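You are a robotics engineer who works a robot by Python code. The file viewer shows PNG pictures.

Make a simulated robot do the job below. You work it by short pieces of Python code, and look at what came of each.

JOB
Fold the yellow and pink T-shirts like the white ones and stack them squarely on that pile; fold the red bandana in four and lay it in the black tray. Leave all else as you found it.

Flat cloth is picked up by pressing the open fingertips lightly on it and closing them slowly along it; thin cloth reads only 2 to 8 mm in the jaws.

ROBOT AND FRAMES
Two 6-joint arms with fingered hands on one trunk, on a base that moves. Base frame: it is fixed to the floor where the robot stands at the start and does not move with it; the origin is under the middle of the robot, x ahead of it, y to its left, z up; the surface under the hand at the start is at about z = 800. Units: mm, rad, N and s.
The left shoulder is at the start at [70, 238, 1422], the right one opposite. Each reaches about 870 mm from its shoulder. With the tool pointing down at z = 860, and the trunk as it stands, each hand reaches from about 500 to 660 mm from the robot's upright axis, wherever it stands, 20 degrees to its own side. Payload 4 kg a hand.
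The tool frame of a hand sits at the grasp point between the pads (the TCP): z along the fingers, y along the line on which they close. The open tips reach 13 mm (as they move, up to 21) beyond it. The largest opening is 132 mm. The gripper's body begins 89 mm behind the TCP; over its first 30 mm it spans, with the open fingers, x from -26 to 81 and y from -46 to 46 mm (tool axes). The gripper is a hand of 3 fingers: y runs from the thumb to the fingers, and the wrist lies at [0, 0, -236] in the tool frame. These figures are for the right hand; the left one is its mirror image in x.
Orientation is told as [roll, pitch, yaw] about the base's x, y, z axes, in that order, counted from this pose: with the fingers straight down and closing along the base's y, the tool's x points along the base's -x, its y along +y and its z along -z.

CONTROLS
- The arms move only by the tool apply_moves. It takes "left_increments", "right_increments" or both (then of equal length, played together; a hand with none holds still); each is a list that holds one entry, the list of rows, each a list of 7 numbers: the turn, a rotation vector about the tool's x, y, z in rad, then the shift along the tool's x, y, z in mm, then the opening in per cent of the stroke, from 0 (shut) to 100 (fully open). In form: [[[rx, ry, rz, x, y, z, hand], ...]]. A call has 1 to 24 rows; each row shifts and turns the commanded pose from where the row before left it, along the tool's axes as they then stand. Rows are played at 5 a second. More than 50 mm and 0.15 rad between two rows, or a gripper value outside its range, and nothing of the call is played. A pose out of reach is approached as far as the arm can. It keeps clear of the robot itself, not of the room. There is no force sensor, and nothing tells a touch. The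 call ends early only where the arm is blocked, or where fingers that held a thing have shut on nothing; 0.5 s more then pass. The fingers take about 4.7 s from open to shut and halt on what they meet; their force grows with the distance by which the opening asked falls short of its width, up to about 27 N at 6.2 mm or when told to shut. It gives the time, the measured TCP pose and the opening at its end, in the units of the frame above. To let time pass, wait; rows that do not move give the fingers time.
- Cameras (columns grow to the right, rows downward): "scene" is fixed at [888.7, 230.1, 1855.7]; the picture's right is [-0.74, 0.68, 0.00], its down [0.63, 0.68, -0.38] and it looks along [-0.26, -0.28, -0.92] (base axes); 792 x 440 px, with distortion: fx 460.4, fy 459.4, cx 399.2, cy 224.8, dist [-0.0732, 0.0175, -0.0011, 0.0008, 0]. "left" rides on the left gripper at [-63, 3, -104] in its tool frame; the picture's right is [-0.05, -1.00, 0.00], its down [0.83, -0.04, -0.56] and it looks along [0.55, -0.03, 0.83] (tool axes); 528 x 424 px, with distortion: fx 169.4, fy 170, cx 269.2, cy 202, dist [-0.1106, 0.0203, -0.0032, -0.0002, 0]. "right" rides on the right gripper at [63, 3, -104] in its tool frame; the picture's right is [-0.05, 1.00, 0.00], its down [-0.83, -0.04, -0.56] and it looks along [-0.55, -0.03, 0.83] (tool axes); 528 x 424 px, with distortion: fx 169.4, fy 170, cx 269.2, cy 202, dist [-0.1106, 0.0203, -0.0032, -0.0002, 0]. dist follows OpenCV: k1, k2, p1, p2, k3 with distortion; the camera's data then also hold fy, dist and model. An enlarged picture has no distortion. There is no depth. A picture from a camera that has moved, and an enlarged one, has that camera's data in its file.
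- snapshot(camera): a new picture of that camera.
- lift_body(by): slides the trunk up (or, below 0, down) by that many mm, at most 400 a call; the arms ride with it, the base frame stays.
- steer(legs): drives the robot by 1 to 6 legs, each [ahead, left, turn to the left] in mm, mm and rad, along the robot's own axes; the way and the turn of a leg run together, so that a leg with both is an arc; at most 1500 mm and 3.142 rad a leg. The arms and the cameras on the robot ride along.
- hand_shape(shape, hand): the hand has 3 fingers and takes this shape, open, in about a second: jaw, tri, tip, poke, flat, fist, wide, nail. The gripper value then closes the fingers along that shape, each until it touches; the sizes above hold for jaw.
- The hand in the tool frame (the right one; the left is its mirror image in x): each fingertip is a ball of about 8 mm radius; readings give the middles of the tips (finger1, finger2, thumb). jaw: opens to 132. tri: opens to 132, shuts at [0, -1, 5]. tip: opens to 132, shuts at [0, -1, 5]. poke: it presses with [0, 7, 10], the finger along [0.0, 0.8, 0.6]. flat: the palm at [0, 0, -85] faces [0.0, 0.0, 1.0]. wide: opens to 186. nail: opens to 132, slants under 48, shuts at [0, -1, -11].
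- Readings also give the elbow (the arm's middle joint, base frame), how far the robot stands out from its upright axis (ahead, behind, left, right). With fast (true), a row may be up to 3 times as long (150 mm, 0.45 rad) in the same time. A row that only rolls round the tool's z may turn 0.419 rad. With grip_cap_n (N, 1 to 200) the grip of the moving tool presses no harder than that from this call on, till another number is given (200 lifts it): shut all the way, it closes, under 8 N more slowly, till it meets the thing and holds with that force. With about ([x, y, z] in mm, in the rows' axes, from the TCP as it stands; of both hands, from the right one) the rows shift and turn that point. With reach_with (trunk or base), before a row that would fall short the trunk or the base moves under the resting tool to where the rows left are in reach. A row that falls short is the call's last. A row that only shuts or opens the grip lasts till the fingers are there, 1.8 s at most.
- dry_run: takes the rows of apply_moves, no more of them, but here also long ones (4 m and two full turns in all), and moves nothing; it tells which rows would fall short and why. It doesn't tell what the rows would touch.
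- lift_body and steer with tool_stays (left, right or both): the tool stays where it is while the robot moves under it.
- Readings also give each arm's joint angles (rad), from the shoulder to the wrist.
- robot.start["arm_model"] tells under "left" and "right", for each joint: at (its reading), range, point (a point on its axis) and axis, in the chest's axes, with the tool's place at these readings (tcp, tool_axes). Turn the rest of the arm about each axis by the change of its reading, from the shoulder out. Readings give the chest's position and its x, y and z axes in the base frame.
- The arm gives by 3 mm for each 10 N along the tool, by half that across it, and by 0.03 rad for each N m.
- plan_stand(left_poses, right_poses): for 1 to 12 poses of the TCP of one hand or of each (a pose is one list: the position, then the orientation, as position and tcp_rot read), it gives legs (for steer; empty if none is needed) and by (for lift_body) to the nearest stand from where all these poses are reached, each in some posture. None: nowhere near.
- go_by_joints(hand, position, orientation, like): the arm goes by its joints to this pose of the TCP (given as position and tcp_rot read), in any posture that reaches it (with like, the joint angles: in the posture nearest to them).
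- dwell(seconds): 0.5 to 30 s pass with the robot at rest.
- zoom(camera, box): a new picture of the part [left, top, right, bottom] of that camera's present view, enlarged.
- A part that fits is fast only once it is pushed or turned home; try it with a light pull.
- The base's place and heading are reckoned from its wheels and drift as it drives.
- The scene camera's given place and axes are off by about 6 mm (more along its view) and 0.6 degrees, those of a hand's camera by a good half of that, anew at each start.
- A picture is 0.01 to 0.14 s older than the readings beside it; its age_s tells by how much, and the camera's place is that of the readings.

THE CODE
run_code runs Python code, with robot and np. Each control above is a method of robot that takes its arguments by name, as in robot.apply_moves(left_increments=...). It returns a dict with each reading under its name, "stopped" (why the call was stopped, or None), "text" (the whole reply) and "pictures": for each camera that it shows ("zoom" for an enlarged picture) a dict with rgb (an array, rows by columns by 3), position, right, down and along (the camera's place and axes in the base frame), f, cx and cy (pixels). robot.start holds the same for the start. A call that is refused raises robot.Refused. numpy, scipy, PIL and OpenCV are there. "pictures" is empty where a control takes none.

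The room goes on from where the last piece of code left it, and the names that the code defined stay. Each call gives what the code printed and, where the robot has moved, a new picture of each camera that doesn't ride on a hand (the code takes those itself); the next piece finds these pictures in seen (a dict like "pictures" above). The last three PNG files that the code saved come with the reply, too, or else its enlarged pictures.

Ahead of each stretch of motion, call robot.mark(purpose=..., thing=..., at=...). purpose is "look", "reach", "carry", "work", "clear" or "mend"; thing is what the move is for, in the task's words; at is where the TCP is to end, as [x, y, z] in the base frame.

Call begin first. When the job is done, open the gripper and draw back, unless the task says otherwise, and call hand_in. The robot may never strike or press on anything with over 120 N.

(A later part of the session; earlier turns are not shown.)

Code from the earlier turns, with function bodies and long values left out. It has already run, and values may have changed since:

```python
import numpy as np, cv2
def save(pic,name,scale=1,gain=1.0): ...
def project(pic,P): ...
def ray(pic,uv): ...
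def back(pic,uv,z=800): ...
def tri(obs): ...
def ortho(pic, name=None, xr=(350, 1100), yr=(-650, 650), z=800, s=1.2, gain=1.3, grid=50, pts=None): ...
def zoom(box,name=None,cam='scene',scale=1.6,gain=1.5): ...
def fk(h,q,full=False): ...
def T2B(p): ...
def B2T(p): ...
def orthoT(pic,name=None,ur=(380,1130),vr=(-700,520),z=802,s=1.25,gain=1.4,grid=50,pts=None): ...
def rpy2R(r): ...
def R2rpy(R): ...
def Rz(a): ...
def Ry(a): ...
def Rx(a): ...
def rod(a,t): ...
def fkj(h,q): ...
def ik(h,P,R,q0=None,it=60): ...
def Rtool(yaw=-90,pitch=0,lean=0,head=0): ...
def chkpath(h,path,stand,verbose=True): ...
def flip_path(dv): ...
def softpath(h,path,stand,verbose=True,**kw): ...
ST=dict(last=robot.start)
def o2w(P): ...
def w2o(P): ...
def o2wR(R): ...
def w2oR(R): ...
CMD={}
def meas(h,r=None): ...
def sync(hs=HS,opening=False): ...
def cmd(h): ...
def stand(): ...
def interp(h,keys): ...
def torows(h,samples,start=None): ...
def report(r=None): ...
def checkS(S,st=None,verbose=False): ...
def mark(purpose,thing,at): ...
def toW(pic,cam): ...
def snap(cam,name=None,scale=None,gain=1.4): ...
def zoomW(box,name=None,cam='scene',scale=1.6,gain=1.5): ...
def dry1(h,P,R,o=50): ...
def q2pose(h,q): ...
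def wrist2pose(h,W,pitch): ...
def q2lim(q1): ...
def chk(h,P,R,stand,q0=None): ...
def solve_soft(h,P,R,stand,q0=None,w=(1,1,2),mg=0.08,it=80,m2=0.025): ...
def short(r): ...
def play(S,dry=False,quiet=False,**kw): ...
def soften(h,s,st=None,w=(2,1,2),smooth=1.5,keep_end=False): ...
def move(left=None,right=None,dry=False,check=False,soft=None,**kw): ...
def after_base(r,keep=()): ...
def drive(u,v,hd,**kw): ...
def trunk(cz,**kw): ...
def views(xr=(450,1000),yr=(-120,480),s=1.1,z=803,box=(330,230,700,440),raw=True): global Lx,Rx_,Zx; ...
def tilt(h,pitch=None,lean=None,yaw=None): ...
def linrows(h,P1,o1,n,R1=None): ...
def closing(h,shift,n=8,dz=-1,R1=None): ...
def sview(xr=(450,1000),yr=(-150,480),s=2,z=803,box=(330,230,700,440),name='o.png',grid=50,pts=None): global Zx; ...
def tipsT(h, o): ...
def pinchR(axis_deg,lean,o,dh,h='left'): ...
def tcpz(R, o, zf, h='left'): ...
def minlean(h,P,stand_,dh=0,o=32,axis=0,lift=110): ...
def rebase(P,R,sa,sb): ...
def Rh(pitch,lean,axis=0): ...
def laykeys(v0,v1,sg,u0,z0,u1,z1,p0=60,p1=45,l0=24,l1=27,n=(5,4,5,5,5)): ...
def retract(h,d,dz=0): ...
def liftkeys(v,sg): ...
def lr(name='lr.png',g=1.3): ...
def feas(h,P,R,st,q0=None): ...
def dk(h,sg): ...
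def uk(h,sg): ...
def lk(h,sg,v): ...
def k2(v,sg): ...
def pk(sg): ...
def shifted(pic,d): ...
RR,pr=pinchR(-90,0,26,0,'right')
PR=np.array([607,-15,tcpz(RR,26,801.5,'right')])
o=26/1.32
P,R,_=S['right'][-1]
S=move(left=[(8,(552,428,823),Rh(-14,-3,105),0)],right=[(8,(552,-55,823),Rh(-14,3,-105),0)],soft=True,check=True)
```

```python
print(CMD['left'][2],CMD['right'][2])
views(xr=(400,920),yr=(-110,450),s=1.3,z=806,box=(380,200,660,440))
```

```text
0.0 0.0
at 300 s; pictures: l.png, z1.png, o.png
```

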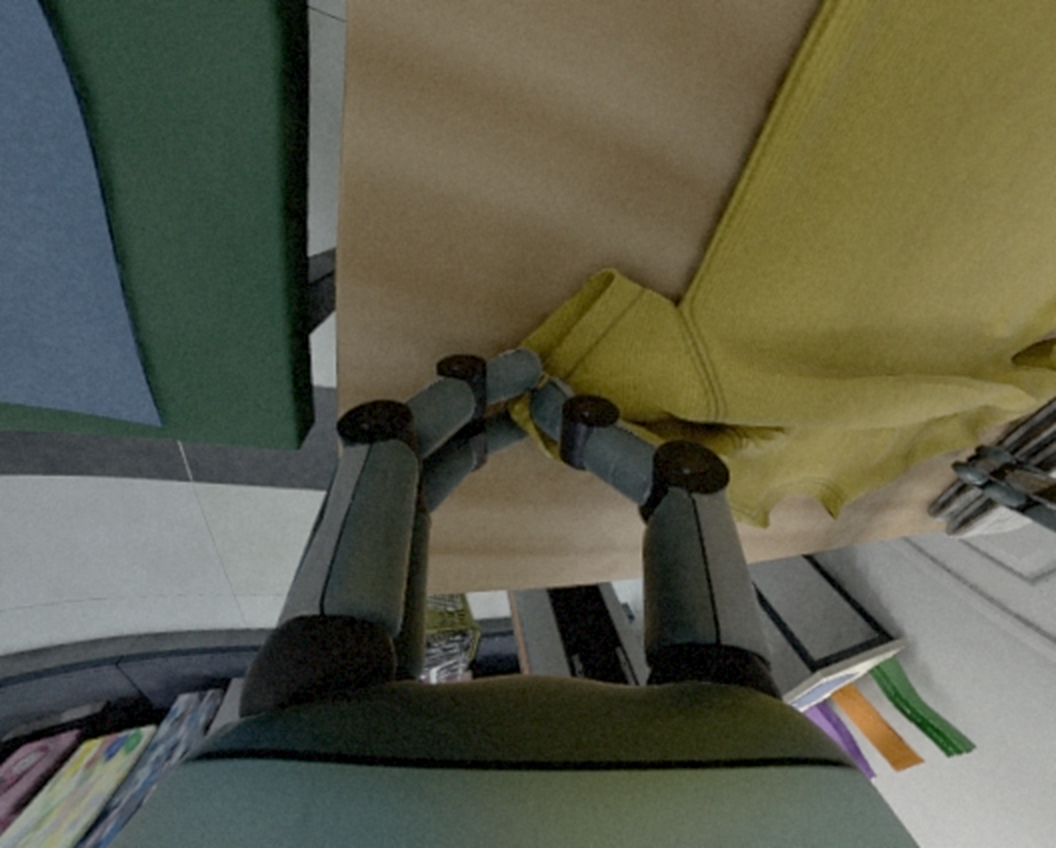

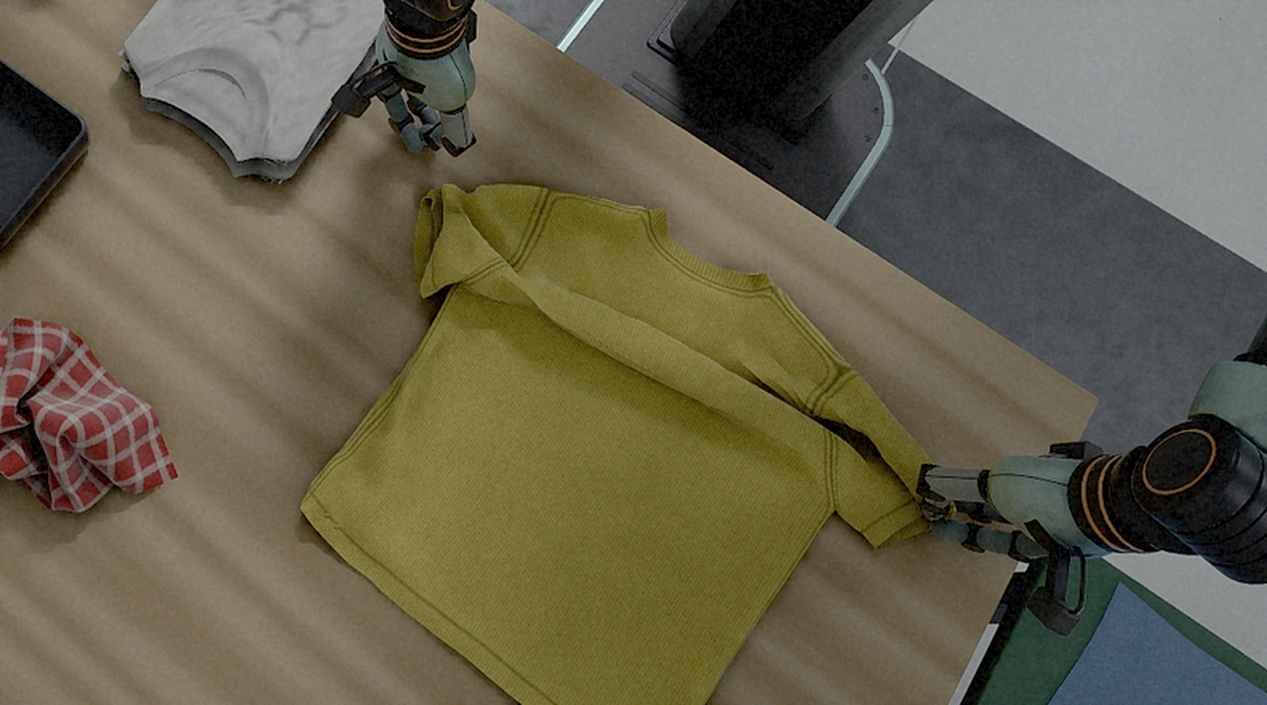

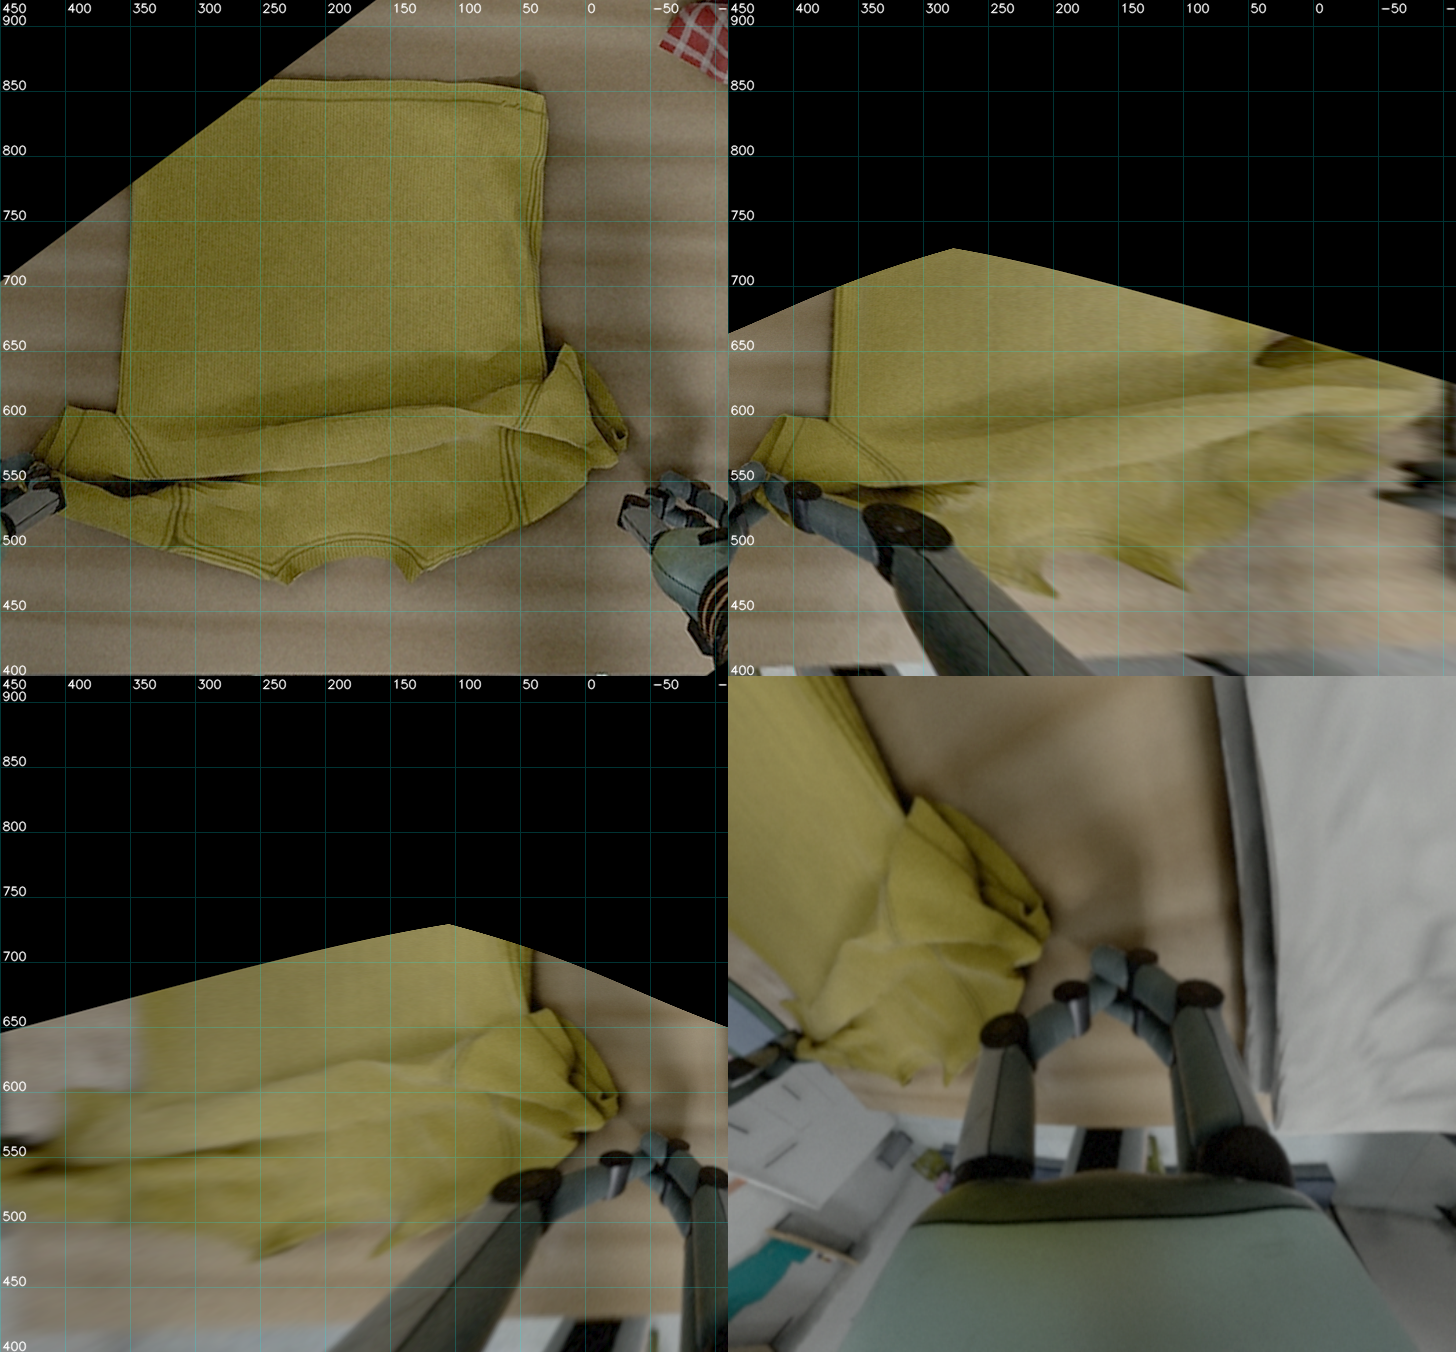

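```python
mark('mend','yellow T-shirt',(462,308,815))
RLd=Rh(-5,-24,25); RRd=Rh(-5,24,-25)
S=move(left=[(4,(555,428,822),None,24),(3,(560,425,862),Rh(-10,-8,90),24),(8,(612,262,880),RLd,8)],
       right=[(4,(560,-45,860),Rh(-10,8,-90),0),(9,(622,42,880),RRd,8)],soft=True,check=True); play(S)
drive(22,196,0)
views(xr=(400,920),yr=(-110,450),s=1.3,z=806,box=(380,200,660,440))
```

```text
left rows 15 max step 29.7 0.181 max dq 0.19 margin (np.float64(0.08), 14, [0.16, -0.08, 0.0, 1.51, 0.33, -1.56, 0.48])
right rows 13 max step 16.3 0.163 max dq 0.16 margin (np.float64(0.07), 12, [0.19, -0.09, 0.0, 1.47, 0.32, -1.55, 0.48])
Traceback (most recent call last):
  File "code112", line 5, in <module>
    right=[(4,(560,-45,860),Rh(-10,8,-90),0),(9,(622,42,880),RRd,8)],soft=True,check=True); play(S)
                                                                                            ~~~~^^^
  File "code16", line 13, in play
    r=robot.apply_moves(**a,**kw); ST['last']=r
Refused: row 8 steps farther than a row can; nothing moved
at 300 s; pictures: scene
```

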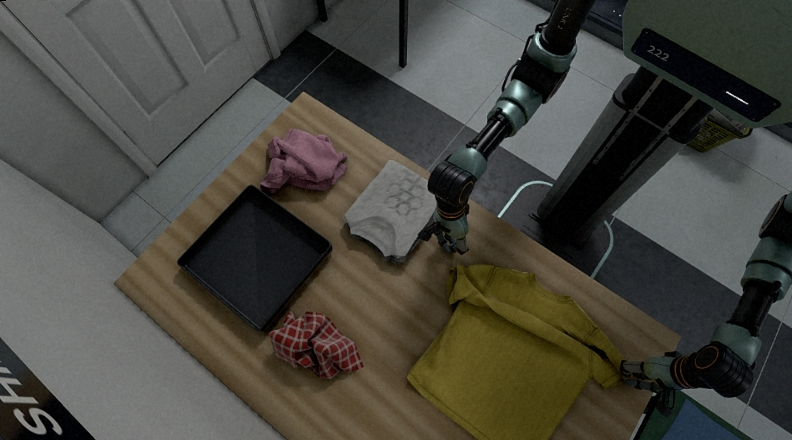

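```python
RLd=Rh(0,-26,48); RRd=Rh(0,26,-48)
S=move(left=[(4,(555,428,822),None,24),(3,(560,425,862),Rh(-10,-8,92),24),(9,(612,262,880),RLd,8)],
       right=[(4,(560,-45,860),Rh(-10,8,-92),0),(10,(622,42,880),RRd,8)],soft=True,check=True); play(S)
drive(22,196,0)
views(xr=(400,920),yr=(-110,450),s=1.3,z=806,box=(380,200,660,440))
```

```text
left rows 16 max step 26.5 0.114 max dq 0.12 margin (np.float64(0.03), 14, [-0.03, -0.13, 0.0, 1.7, 0.21, -1.33, 0.83])
right rows 14 max step 14.5 0.106 max dq 0.11 margin (np.float64(0.03), 12, [-0.01, -0.13, 0.0, 1.67, 0.25, -1.3, 0.82])
l [612.9 262.  880.2] err [0.9 0.  0.2] rot [0. 0. 0.] open 9.7 tips [[-13.0, 11.7, 4.4], [12.0, 10.9, 5.0], [-0.6, -12.4, 3.0]]
r [622.6  41.7 880.2] err [ 0.6 -0.3  0.2] rot [-0. -0.  0.] open 10.3 tips [[12.2, 13.2, 5.2], [-12.4, 12.9, 4.8], [-0.6, -14.3, 4.2]]
stand [ 121.1  149.8    0.  1401.9] t 303.3 stopped None
l [512.2 308.5 880.1] err [0. 0. 0.] rot [0. 0. 0.] open 10.8 tips [[-11.4, 13.5, 5.3], [12.0, 12.5, 5.5], [-0.1, -13.7, 4.1]]
r [521.7  88.6 879.8] err [0. 0. 0.] rot [0. 0. 0.] open 10.3 tips [[12.2, 13.2, 5.2], [-12.4, 12.9, 4.8], [-0.6, -14.3, 4.2]]
stand [  18.3  194.6    0.3 1401.9] t 305.1 stopped None
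at 305 s; pictures: scene, l.png, z1.png, o.png
```

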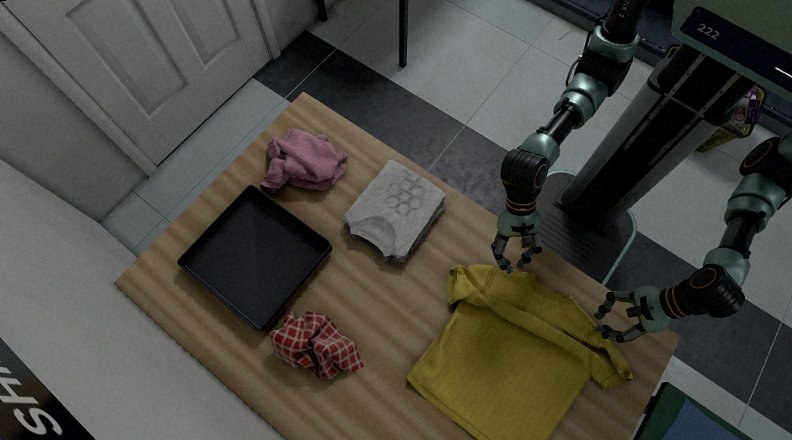

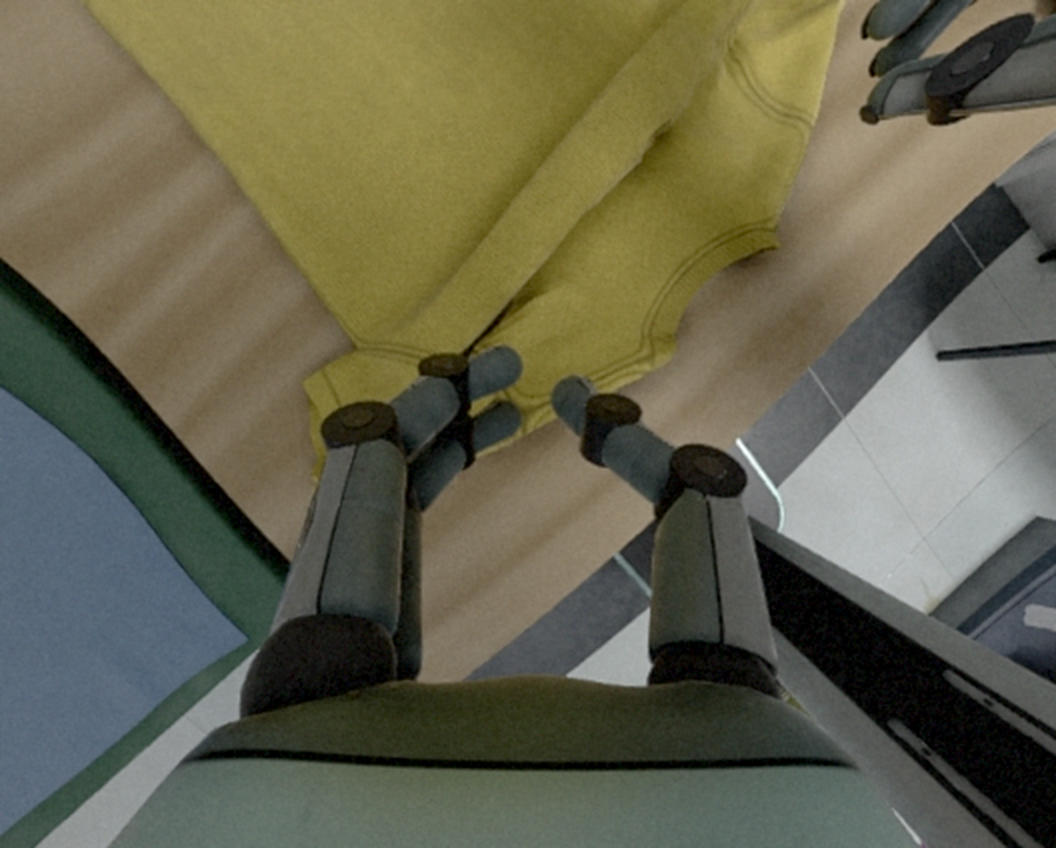

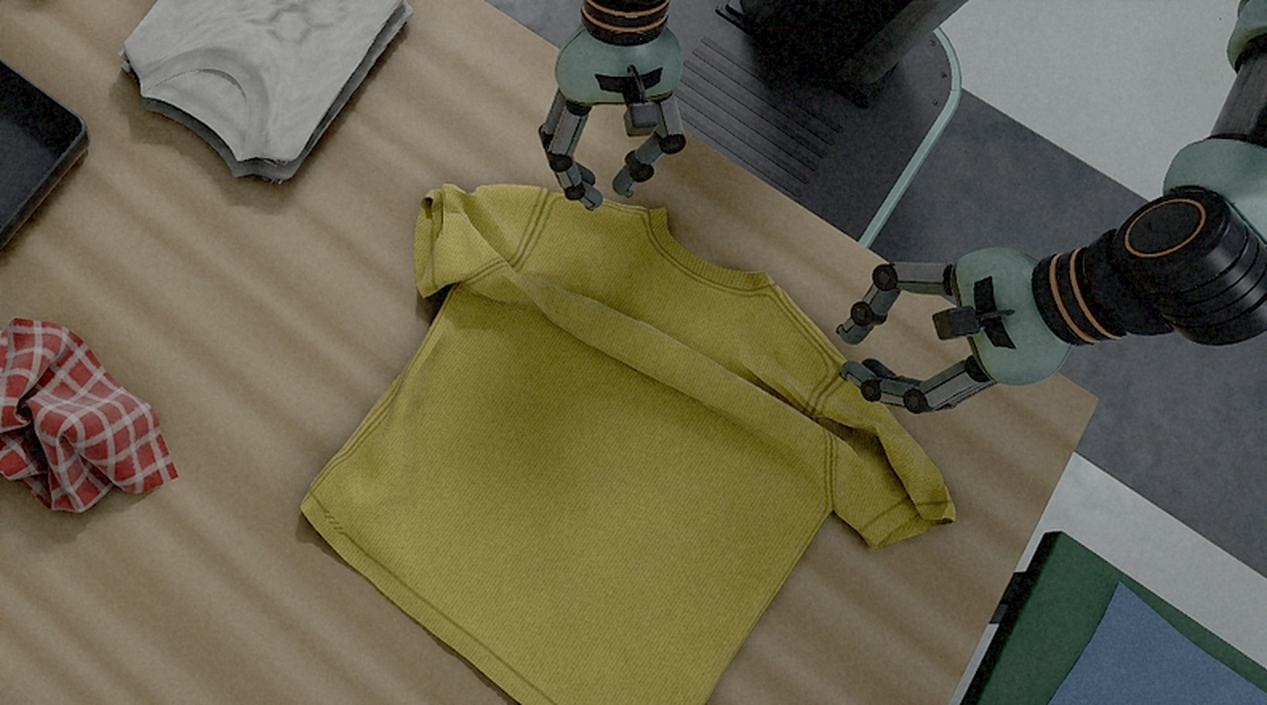

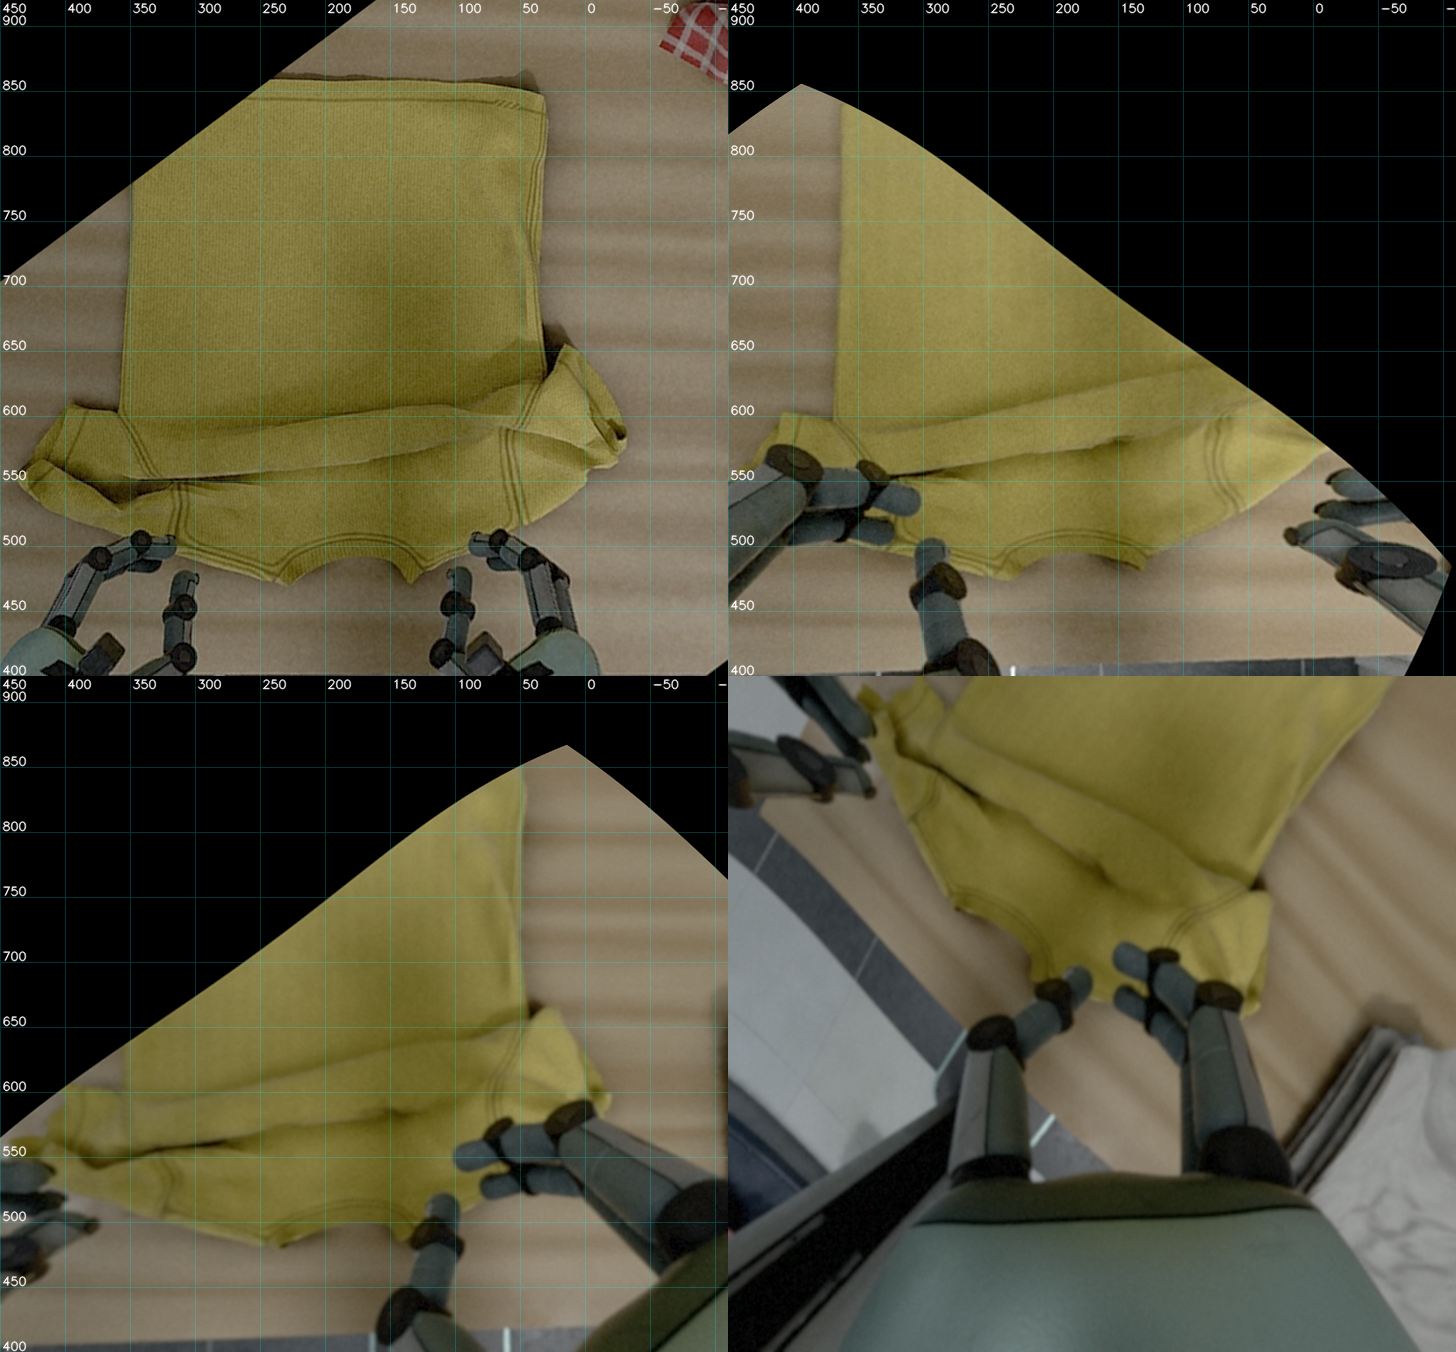

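```python
def lowtip(h,R,o):
    T=tipsT(h,o)@R.T; return T[np.argmin(T[:,2])]
def tipTo(h,R,o,c):  # TCP that puts the lowest tip's underside at c
    return np.array(c,float)+[0,0,8]-lowtip(h,R,o)
a=tipTo('left',RLd,10.5,(518,313,800.3)); b=tipTo('right',RRd,10.5,(530,80,800.3))
mark('work','yellow T-shirt',a+[-58,6,0])
S=move(left=[(6,a,RLd,8)],right=[(6,b,RRd,8)],soft=True,check=True); play(S)
S=move(left=[(9,a+[-58,7,0],RLd,8),(5,a+[-55,25,65],Rh(0,-20,60),20)],right=[(9,b+[-60,-2,0],RRd,8),(5,b+[-55,-20,65],Rh(0,20,-60),20)],soft=True,check=True); play(S)
views(xr=(400,920),yr=(-110,490),s=1.2,z=806,box=(380,200,680,440))
```

```text
left rows 6 max step 13.6 0.011 max dq 0.05 margin (np.float64(0.03), 2, [-0.01, -0.13, 0.0, 1.57, 0.29, -1.19, 0.74])
right rows 6 max step 13.5 0.007 max dq 0.05 margin (np.float64(0.03), 2, [0.02, -0.13, 0.0, 1.54, 0.28, -1.18, 0.75])
l [516.1 297.2 820.8] err [ 0.8 -0.   2.7] rot [-0. -0. -0.] open 11.1 tips [[-11.4, 13.5, 5.3], [11.6, 11.8, 5.6], [-0.1, -13.7, 4.1]]
r [527.7  95.8 820.6] err [0.4 0.  2.5] rot [-0. -0.  0.] open 10.5 tips [[12.2, 13.2, 5.2], [-12.0, 12.0, 4.9], [-0.6, -14.3, 4.2]]
stand [  18.5  194.6    0.3 1402.1] t 306.8 stopped None
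left rows 14 max step 18.9 0.053 max dq 0.07 margin (np.float64(0.03), 12, [-0.2, -0.13, 0.0, 1.84, 0.24, -1.26, 0.9])
right rows 14 max step 19.0 0.053 max dq 0.07 margin (np.float64(0.03), 12, [-0.18, -0.13, 0.0, 1.81, 0.26, -1.24, 0.91])
l [460.1 322.5 883.5] err [-0.3  0.2  0.4] rot [ 0.  0. -0.] open 26.2 tips [[-12.0, 20.9, 4.9], [11.8, 20.5, 4.1], [-0.3, -22.0, 3.1]]
r [472.6  76.  884. ] err [0.3 0.2 0.9] rot [-0.01 -0.    0.  ] open 25.9 tips [[11.9, 21.1, 5.1], [-12.0, 20.6, 6.5], [-0.7, -22.2, 4.1]]
stand [  18.5  194.6    0.3 1401.9] t 310.7 stopped None
at 311 s; pictures: scene, l.png, z1.png, o.png
```

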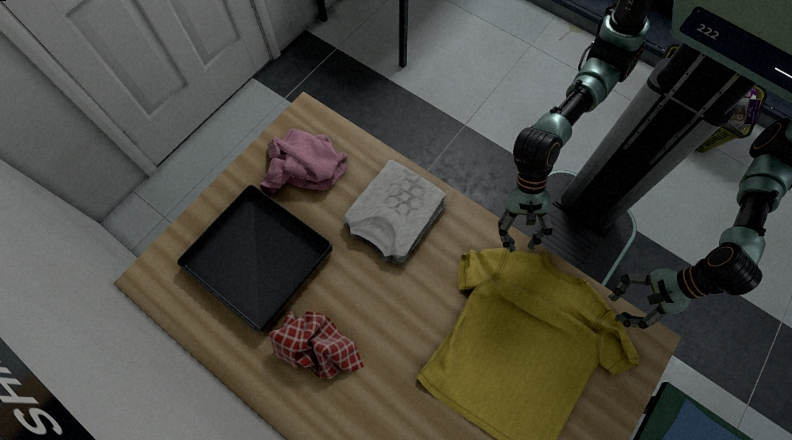

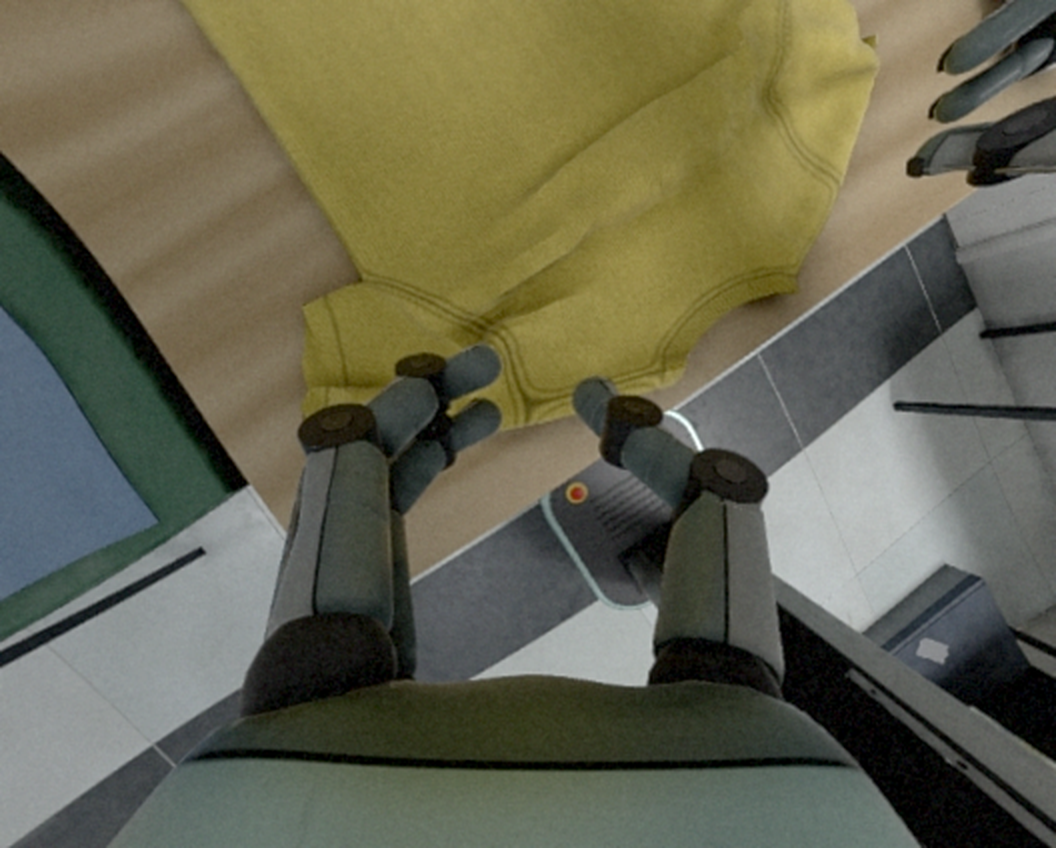

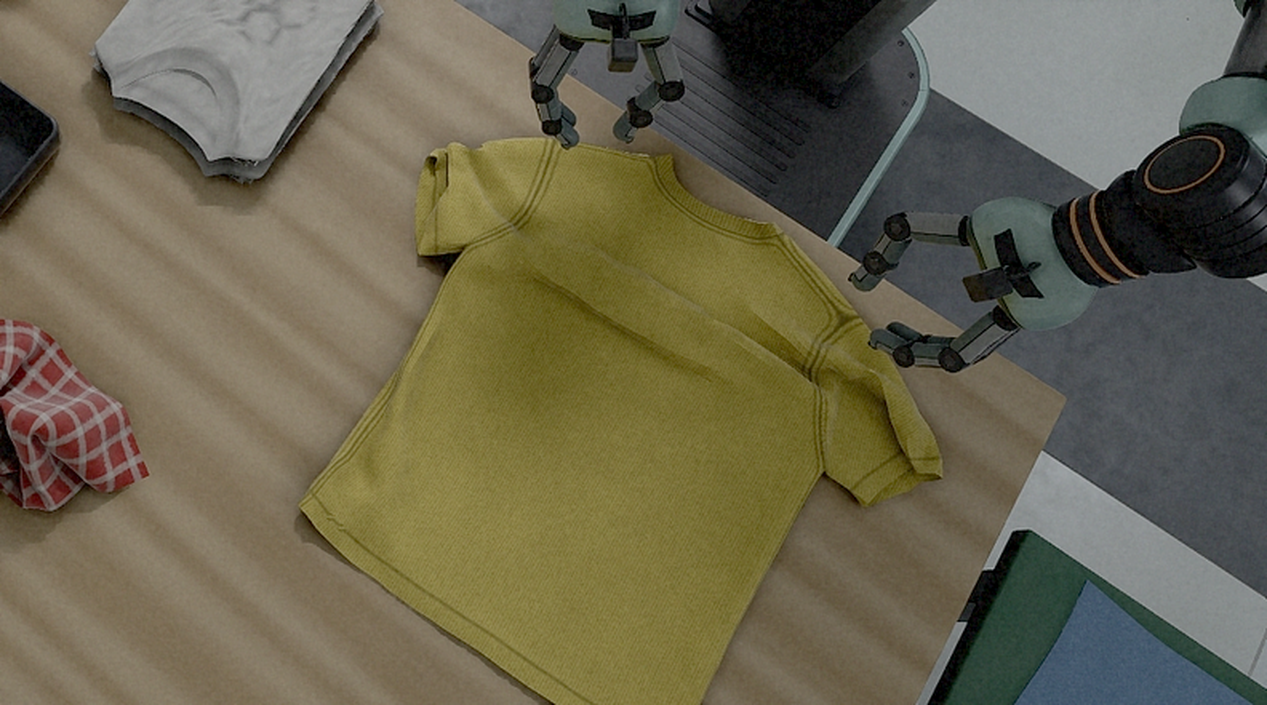

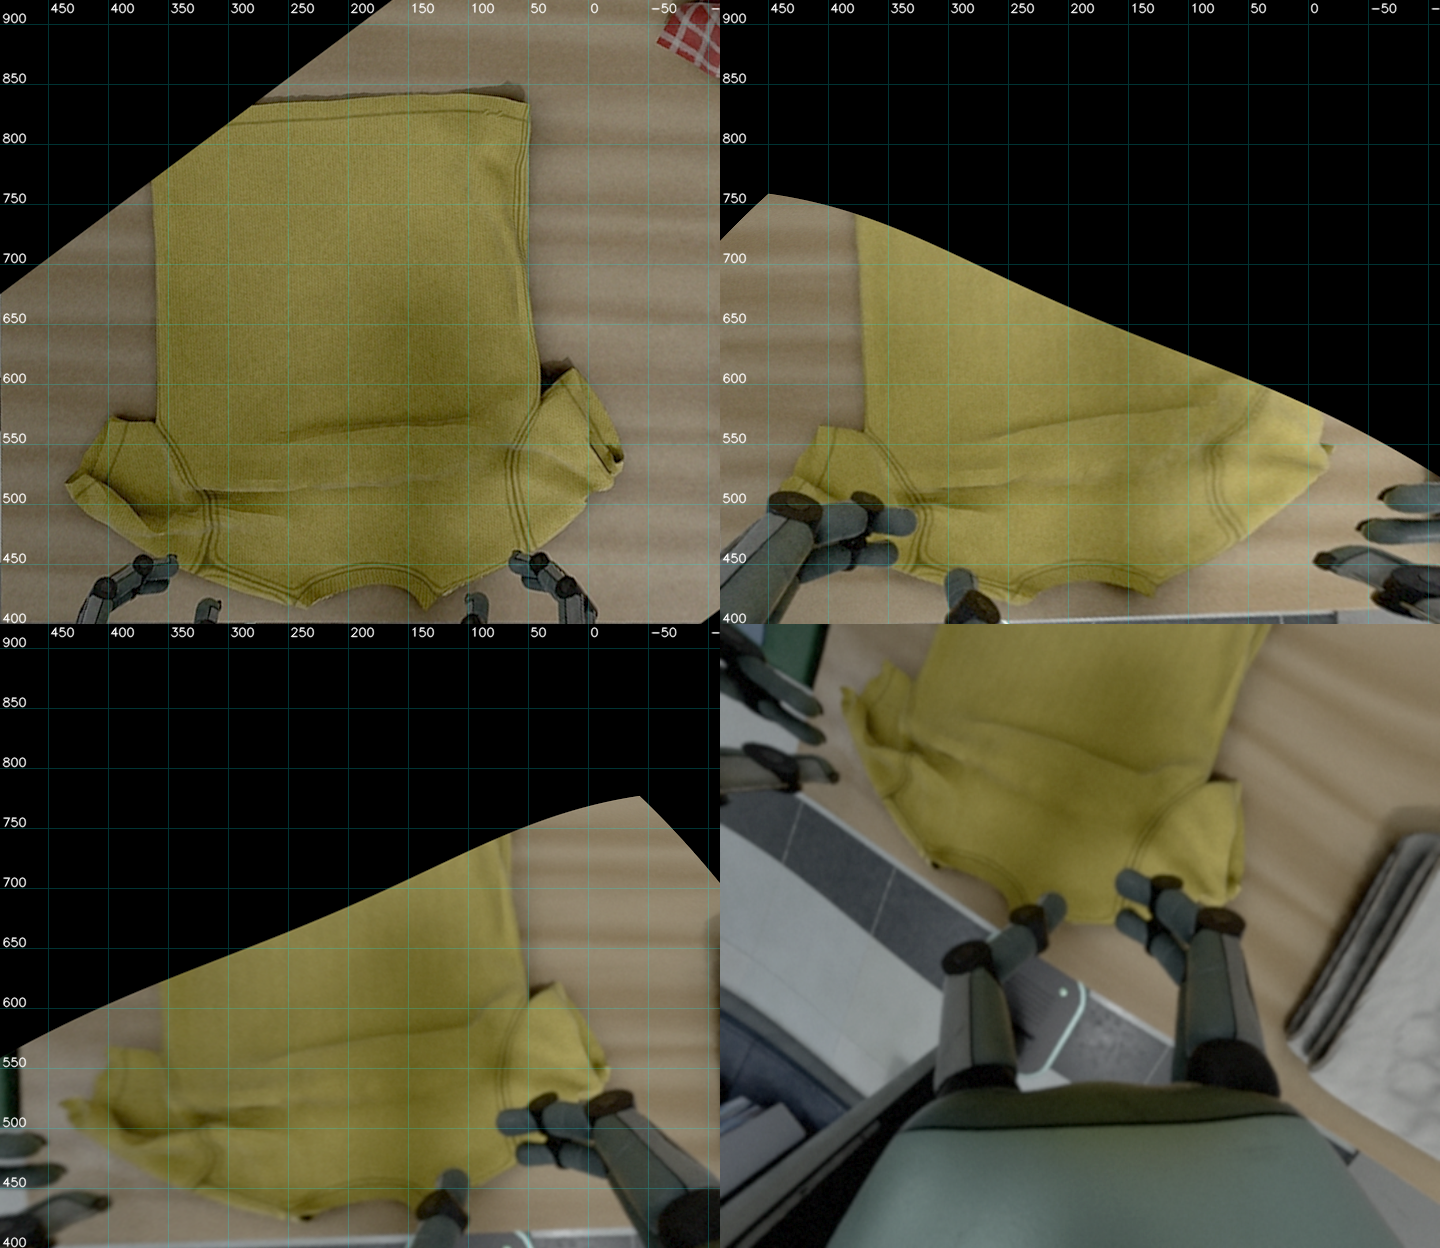

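```python
RL,pl=pinchR(82,0,38,-1,'left'); o=38/1.32
mark('reach','yellow T-shirt',(536,421,814))
drive(30,85,0.3)
PL=np.array([536,421,tcpz(RL,38,802,'left')])
S=move(left=[(9,PL+[0,-5,50],RL,o)],right=[(9,(500,-70,905),Rh(0,6,-80),o)],soft=True,check=True); play(S)
views(xr=(400,700),yr=(200,500),s=2.3,z=808,box=(520,280,680,420))
```

```text
l [472.4 211.4 883.6] err [0. 0. 0.] rot [0. 0. 0.] open 26.5 tips [[-12.0, 20.9, 4.9], [11.8, 20.5, 4.1], [-0.3, -22.0, 3.1]]
r [484.4 -34.7 883.4] err [0. 0. 0.] rot [0. 0. 0.] open 25.9 tips [[11.9, 21.1, 5.1], [-12.0, 22.2, 6.4], [-0.7, -22.2, 4.1]]
stand [  27.    83.     0.2 1401.9] t 312.6 stopped None
left rows 9 max step 31.6 0.101 max dq 0.1 margin (np.float64(0.07), 0, [-0.16, -0.09, 0.0, 1.85, 0.25, -1.31, 0.99])
right rows 9 max step 6.5 0.082 max dq 0.07 margin (np.float64(0.03), 7, [0.08, -0.13, 0.0, 1.72, 0.06, -1.67, 1.38])
l [536.1 416.6 864.2] err [0.1 0.6 0.3] rot [ 0.01 -0.    0.  ] open 36.7 tips [[-11.9, 26.7, 4.7], [12.7, 26.7, 4.9], [1.1, -28.1, 4.3]]
r [499.9 -69.5 905.3] err [-0.1  0.5  0.3] rot [-0.  0. -0.] open 36.5 tips [[12.0, 27.3, 6.1], [-11.8, 27.4, 5.2], [0.4, -28.1, 3.9]]
stand [  27.    83.1    0.3 1401.9] t 314.8 stopped None
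at 315 s; pictures: scene, l.png, z1.png, o.png
```

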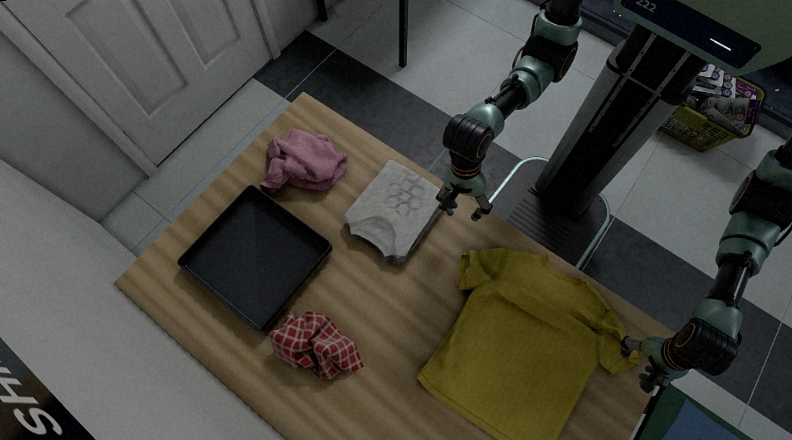

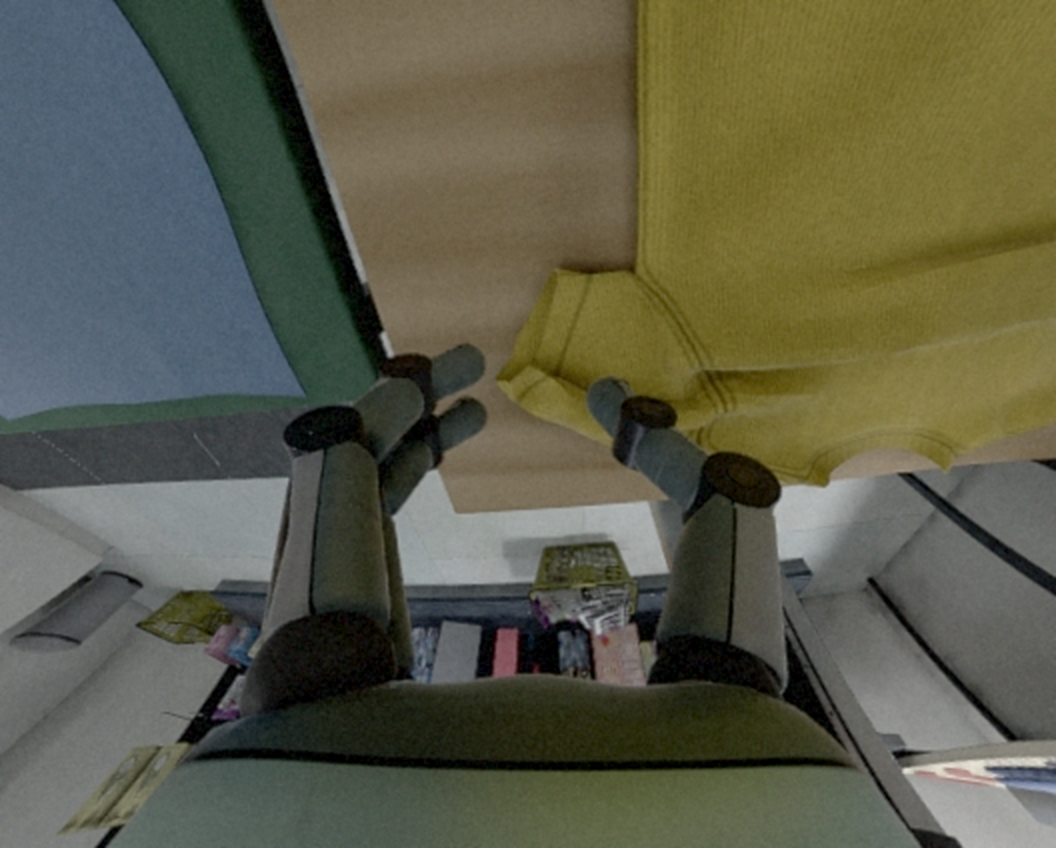

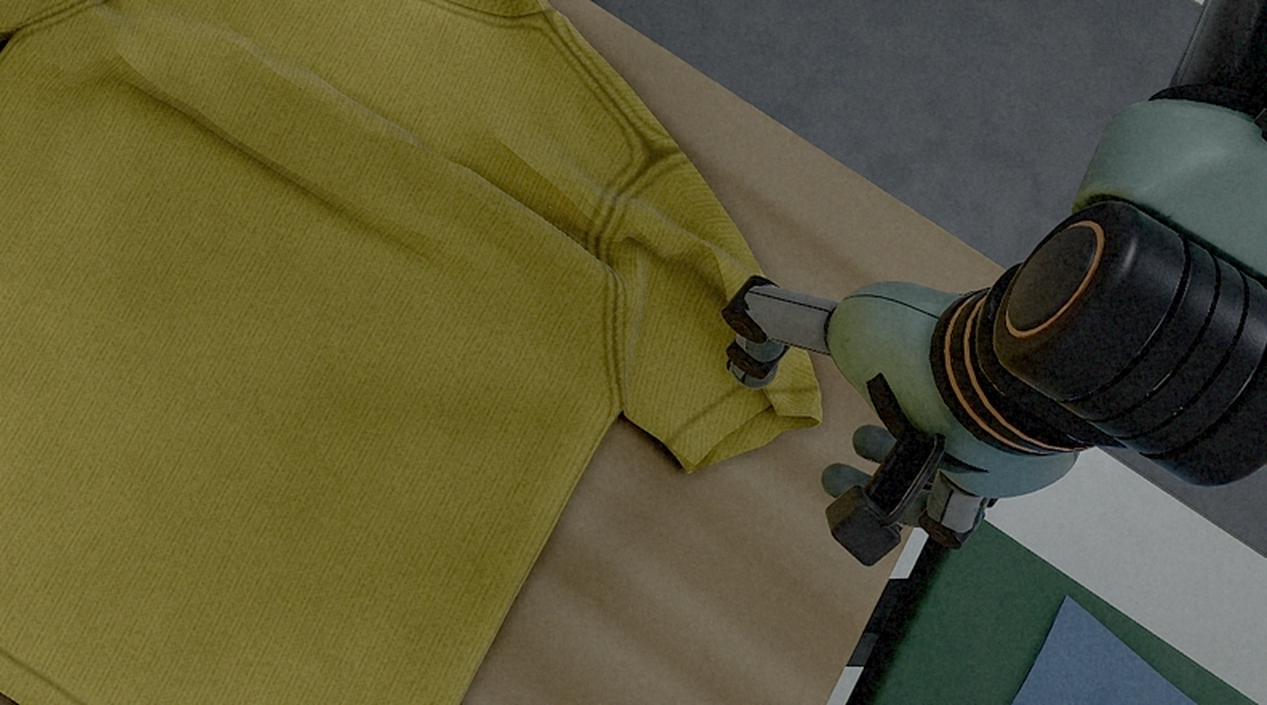

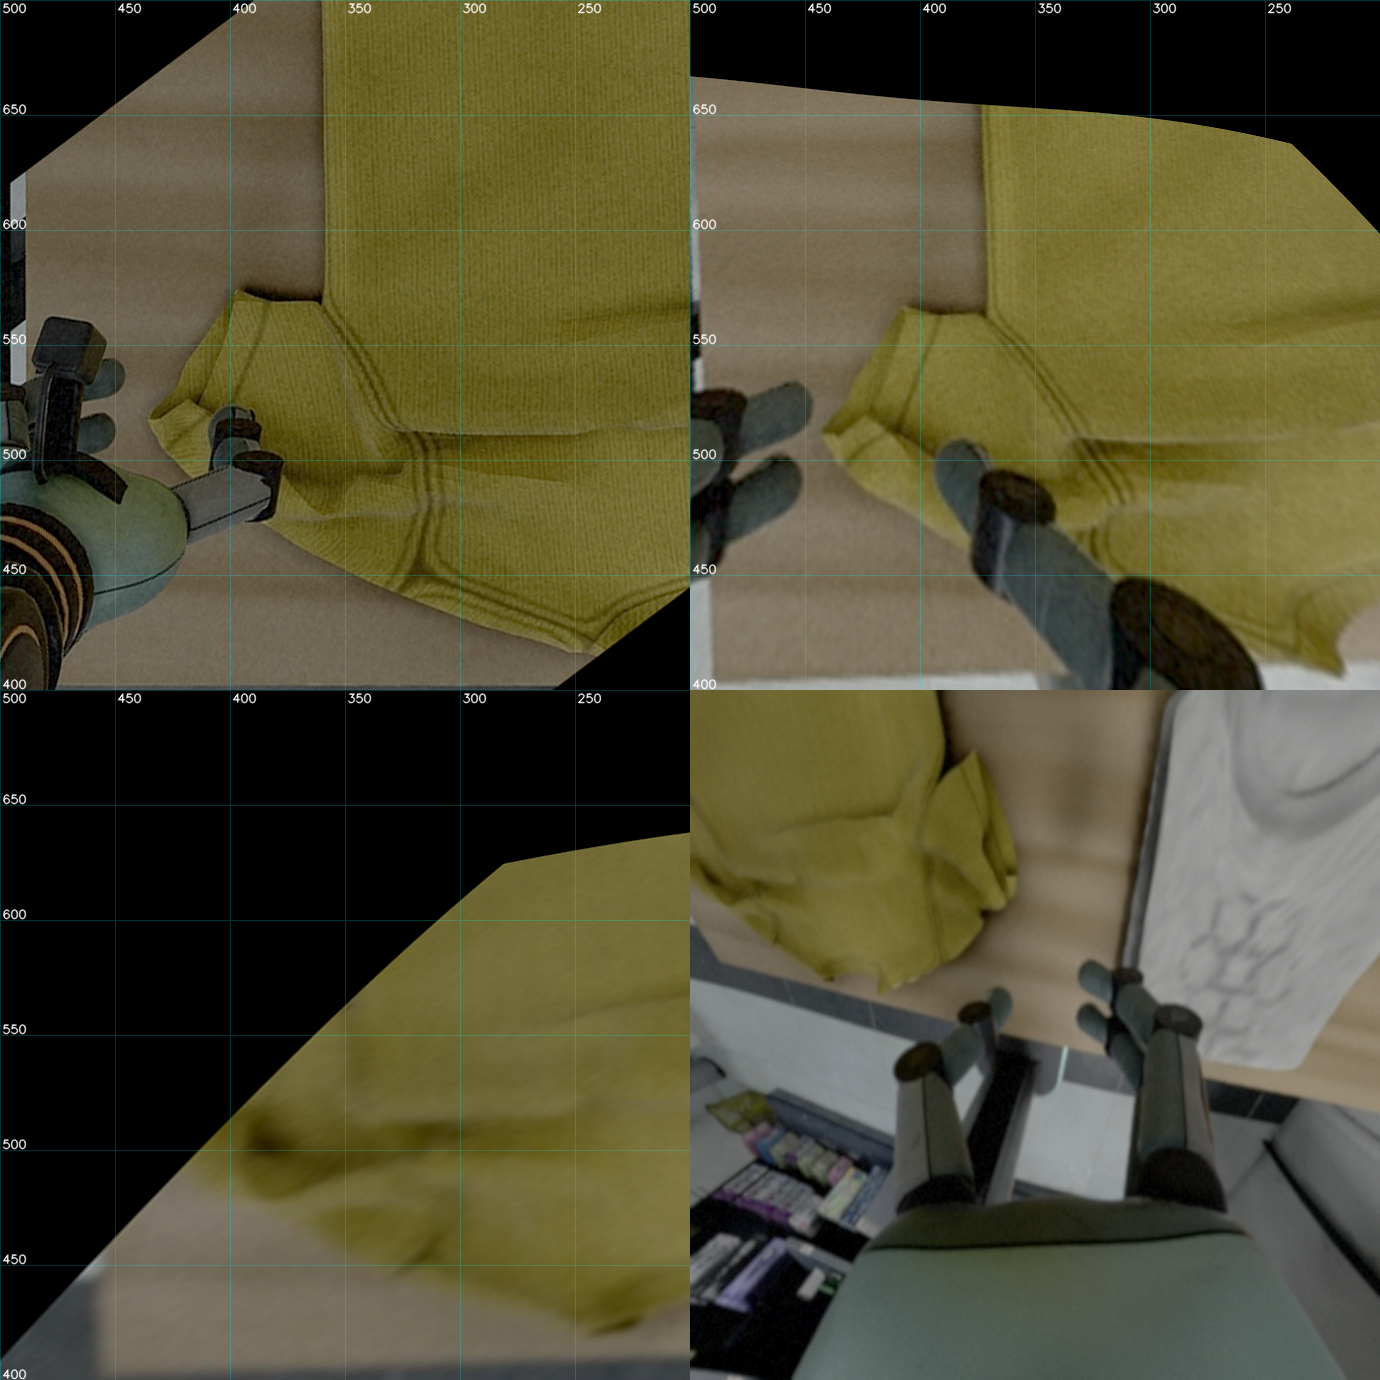

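```python
PL=np.array([531,412,tcpz(RL,38,801.8,'left')])
S=move(left=[(5,PL,RL,o)],soft=True,check=True)
S['left']+=[(PL+np.array([0,0,-0.8])*t,S['left'][-1][1],o*(1-t)) for t in np.arange(1,9)/8]; S['left']+=[S['left'][-1]]*2
play(S)
assert ST['last']['left_opening']>3
mark('work','yellow T-shirt',(541,197,832))
S=move(left=[(4,(532,375,855),Rh(3,0,84),0),(5,(535,295,888),Rh(8,-4,88),0),(4,(539,230,866),Rh(14,-6,92),0),(4,(541,199,833),Rh(17,-6,94),0)],soft=True,check=True)
P,R,_=S['left'][-1]; print(R[:,2]); play(S)
views(xr=(400,900),yr=(-50,450),s=1.35,z=810,box=(400,220,660,440))
```

```text
left rows 5 max step 13.3 0.0 max dq 0.04 margin (np.float64(0.34), 4, [0.32, 0.18, 0.0, 1.14, 0.17, -1.46, 1.35])
l [531.  412.4 813.4] err [0.  0.4 0.5] rot [ 0. -0.  0.] open 0.3 tips [[-12.7, 0.6, 2.2], [11.9, 2.5, 2.7], [-0.1, 1.6, -1.3]]
r [499.8 -69.3 905.3] err [-0.2  0.7  0.3] rot [-0.  0. -0.] open 36.5 tips [[12.0, 27.3, 6.1], [-11.8, 27.4, 5.2], [0.4, -28.1, 3.9]]
stand [  27.    83.1    0.3 1401.9] t 319.0 stopped None
Traceback (most recent call last):
  File "code116", line 6, in <module>
    assert ST['last']['left_opening']>3
           ^^^^^^^^^^^^^^^^^^^^^^^^^^^^
AssertionError
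at 319 s; pictures: scene
```

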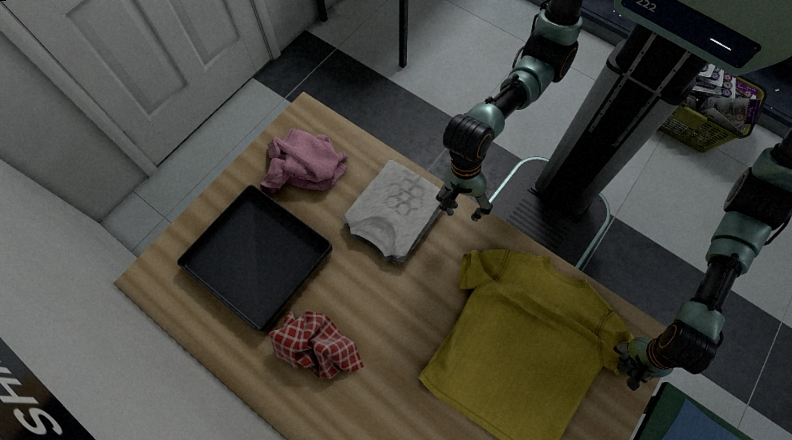

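```python
zl=zoomW((200,120,380,270),'zl.png','left'); Z2=zoomW((590,310,670,400),'z1.png',gain=1.9)
```

```text
at 319 s; pictures: zl.png, z1.png
```

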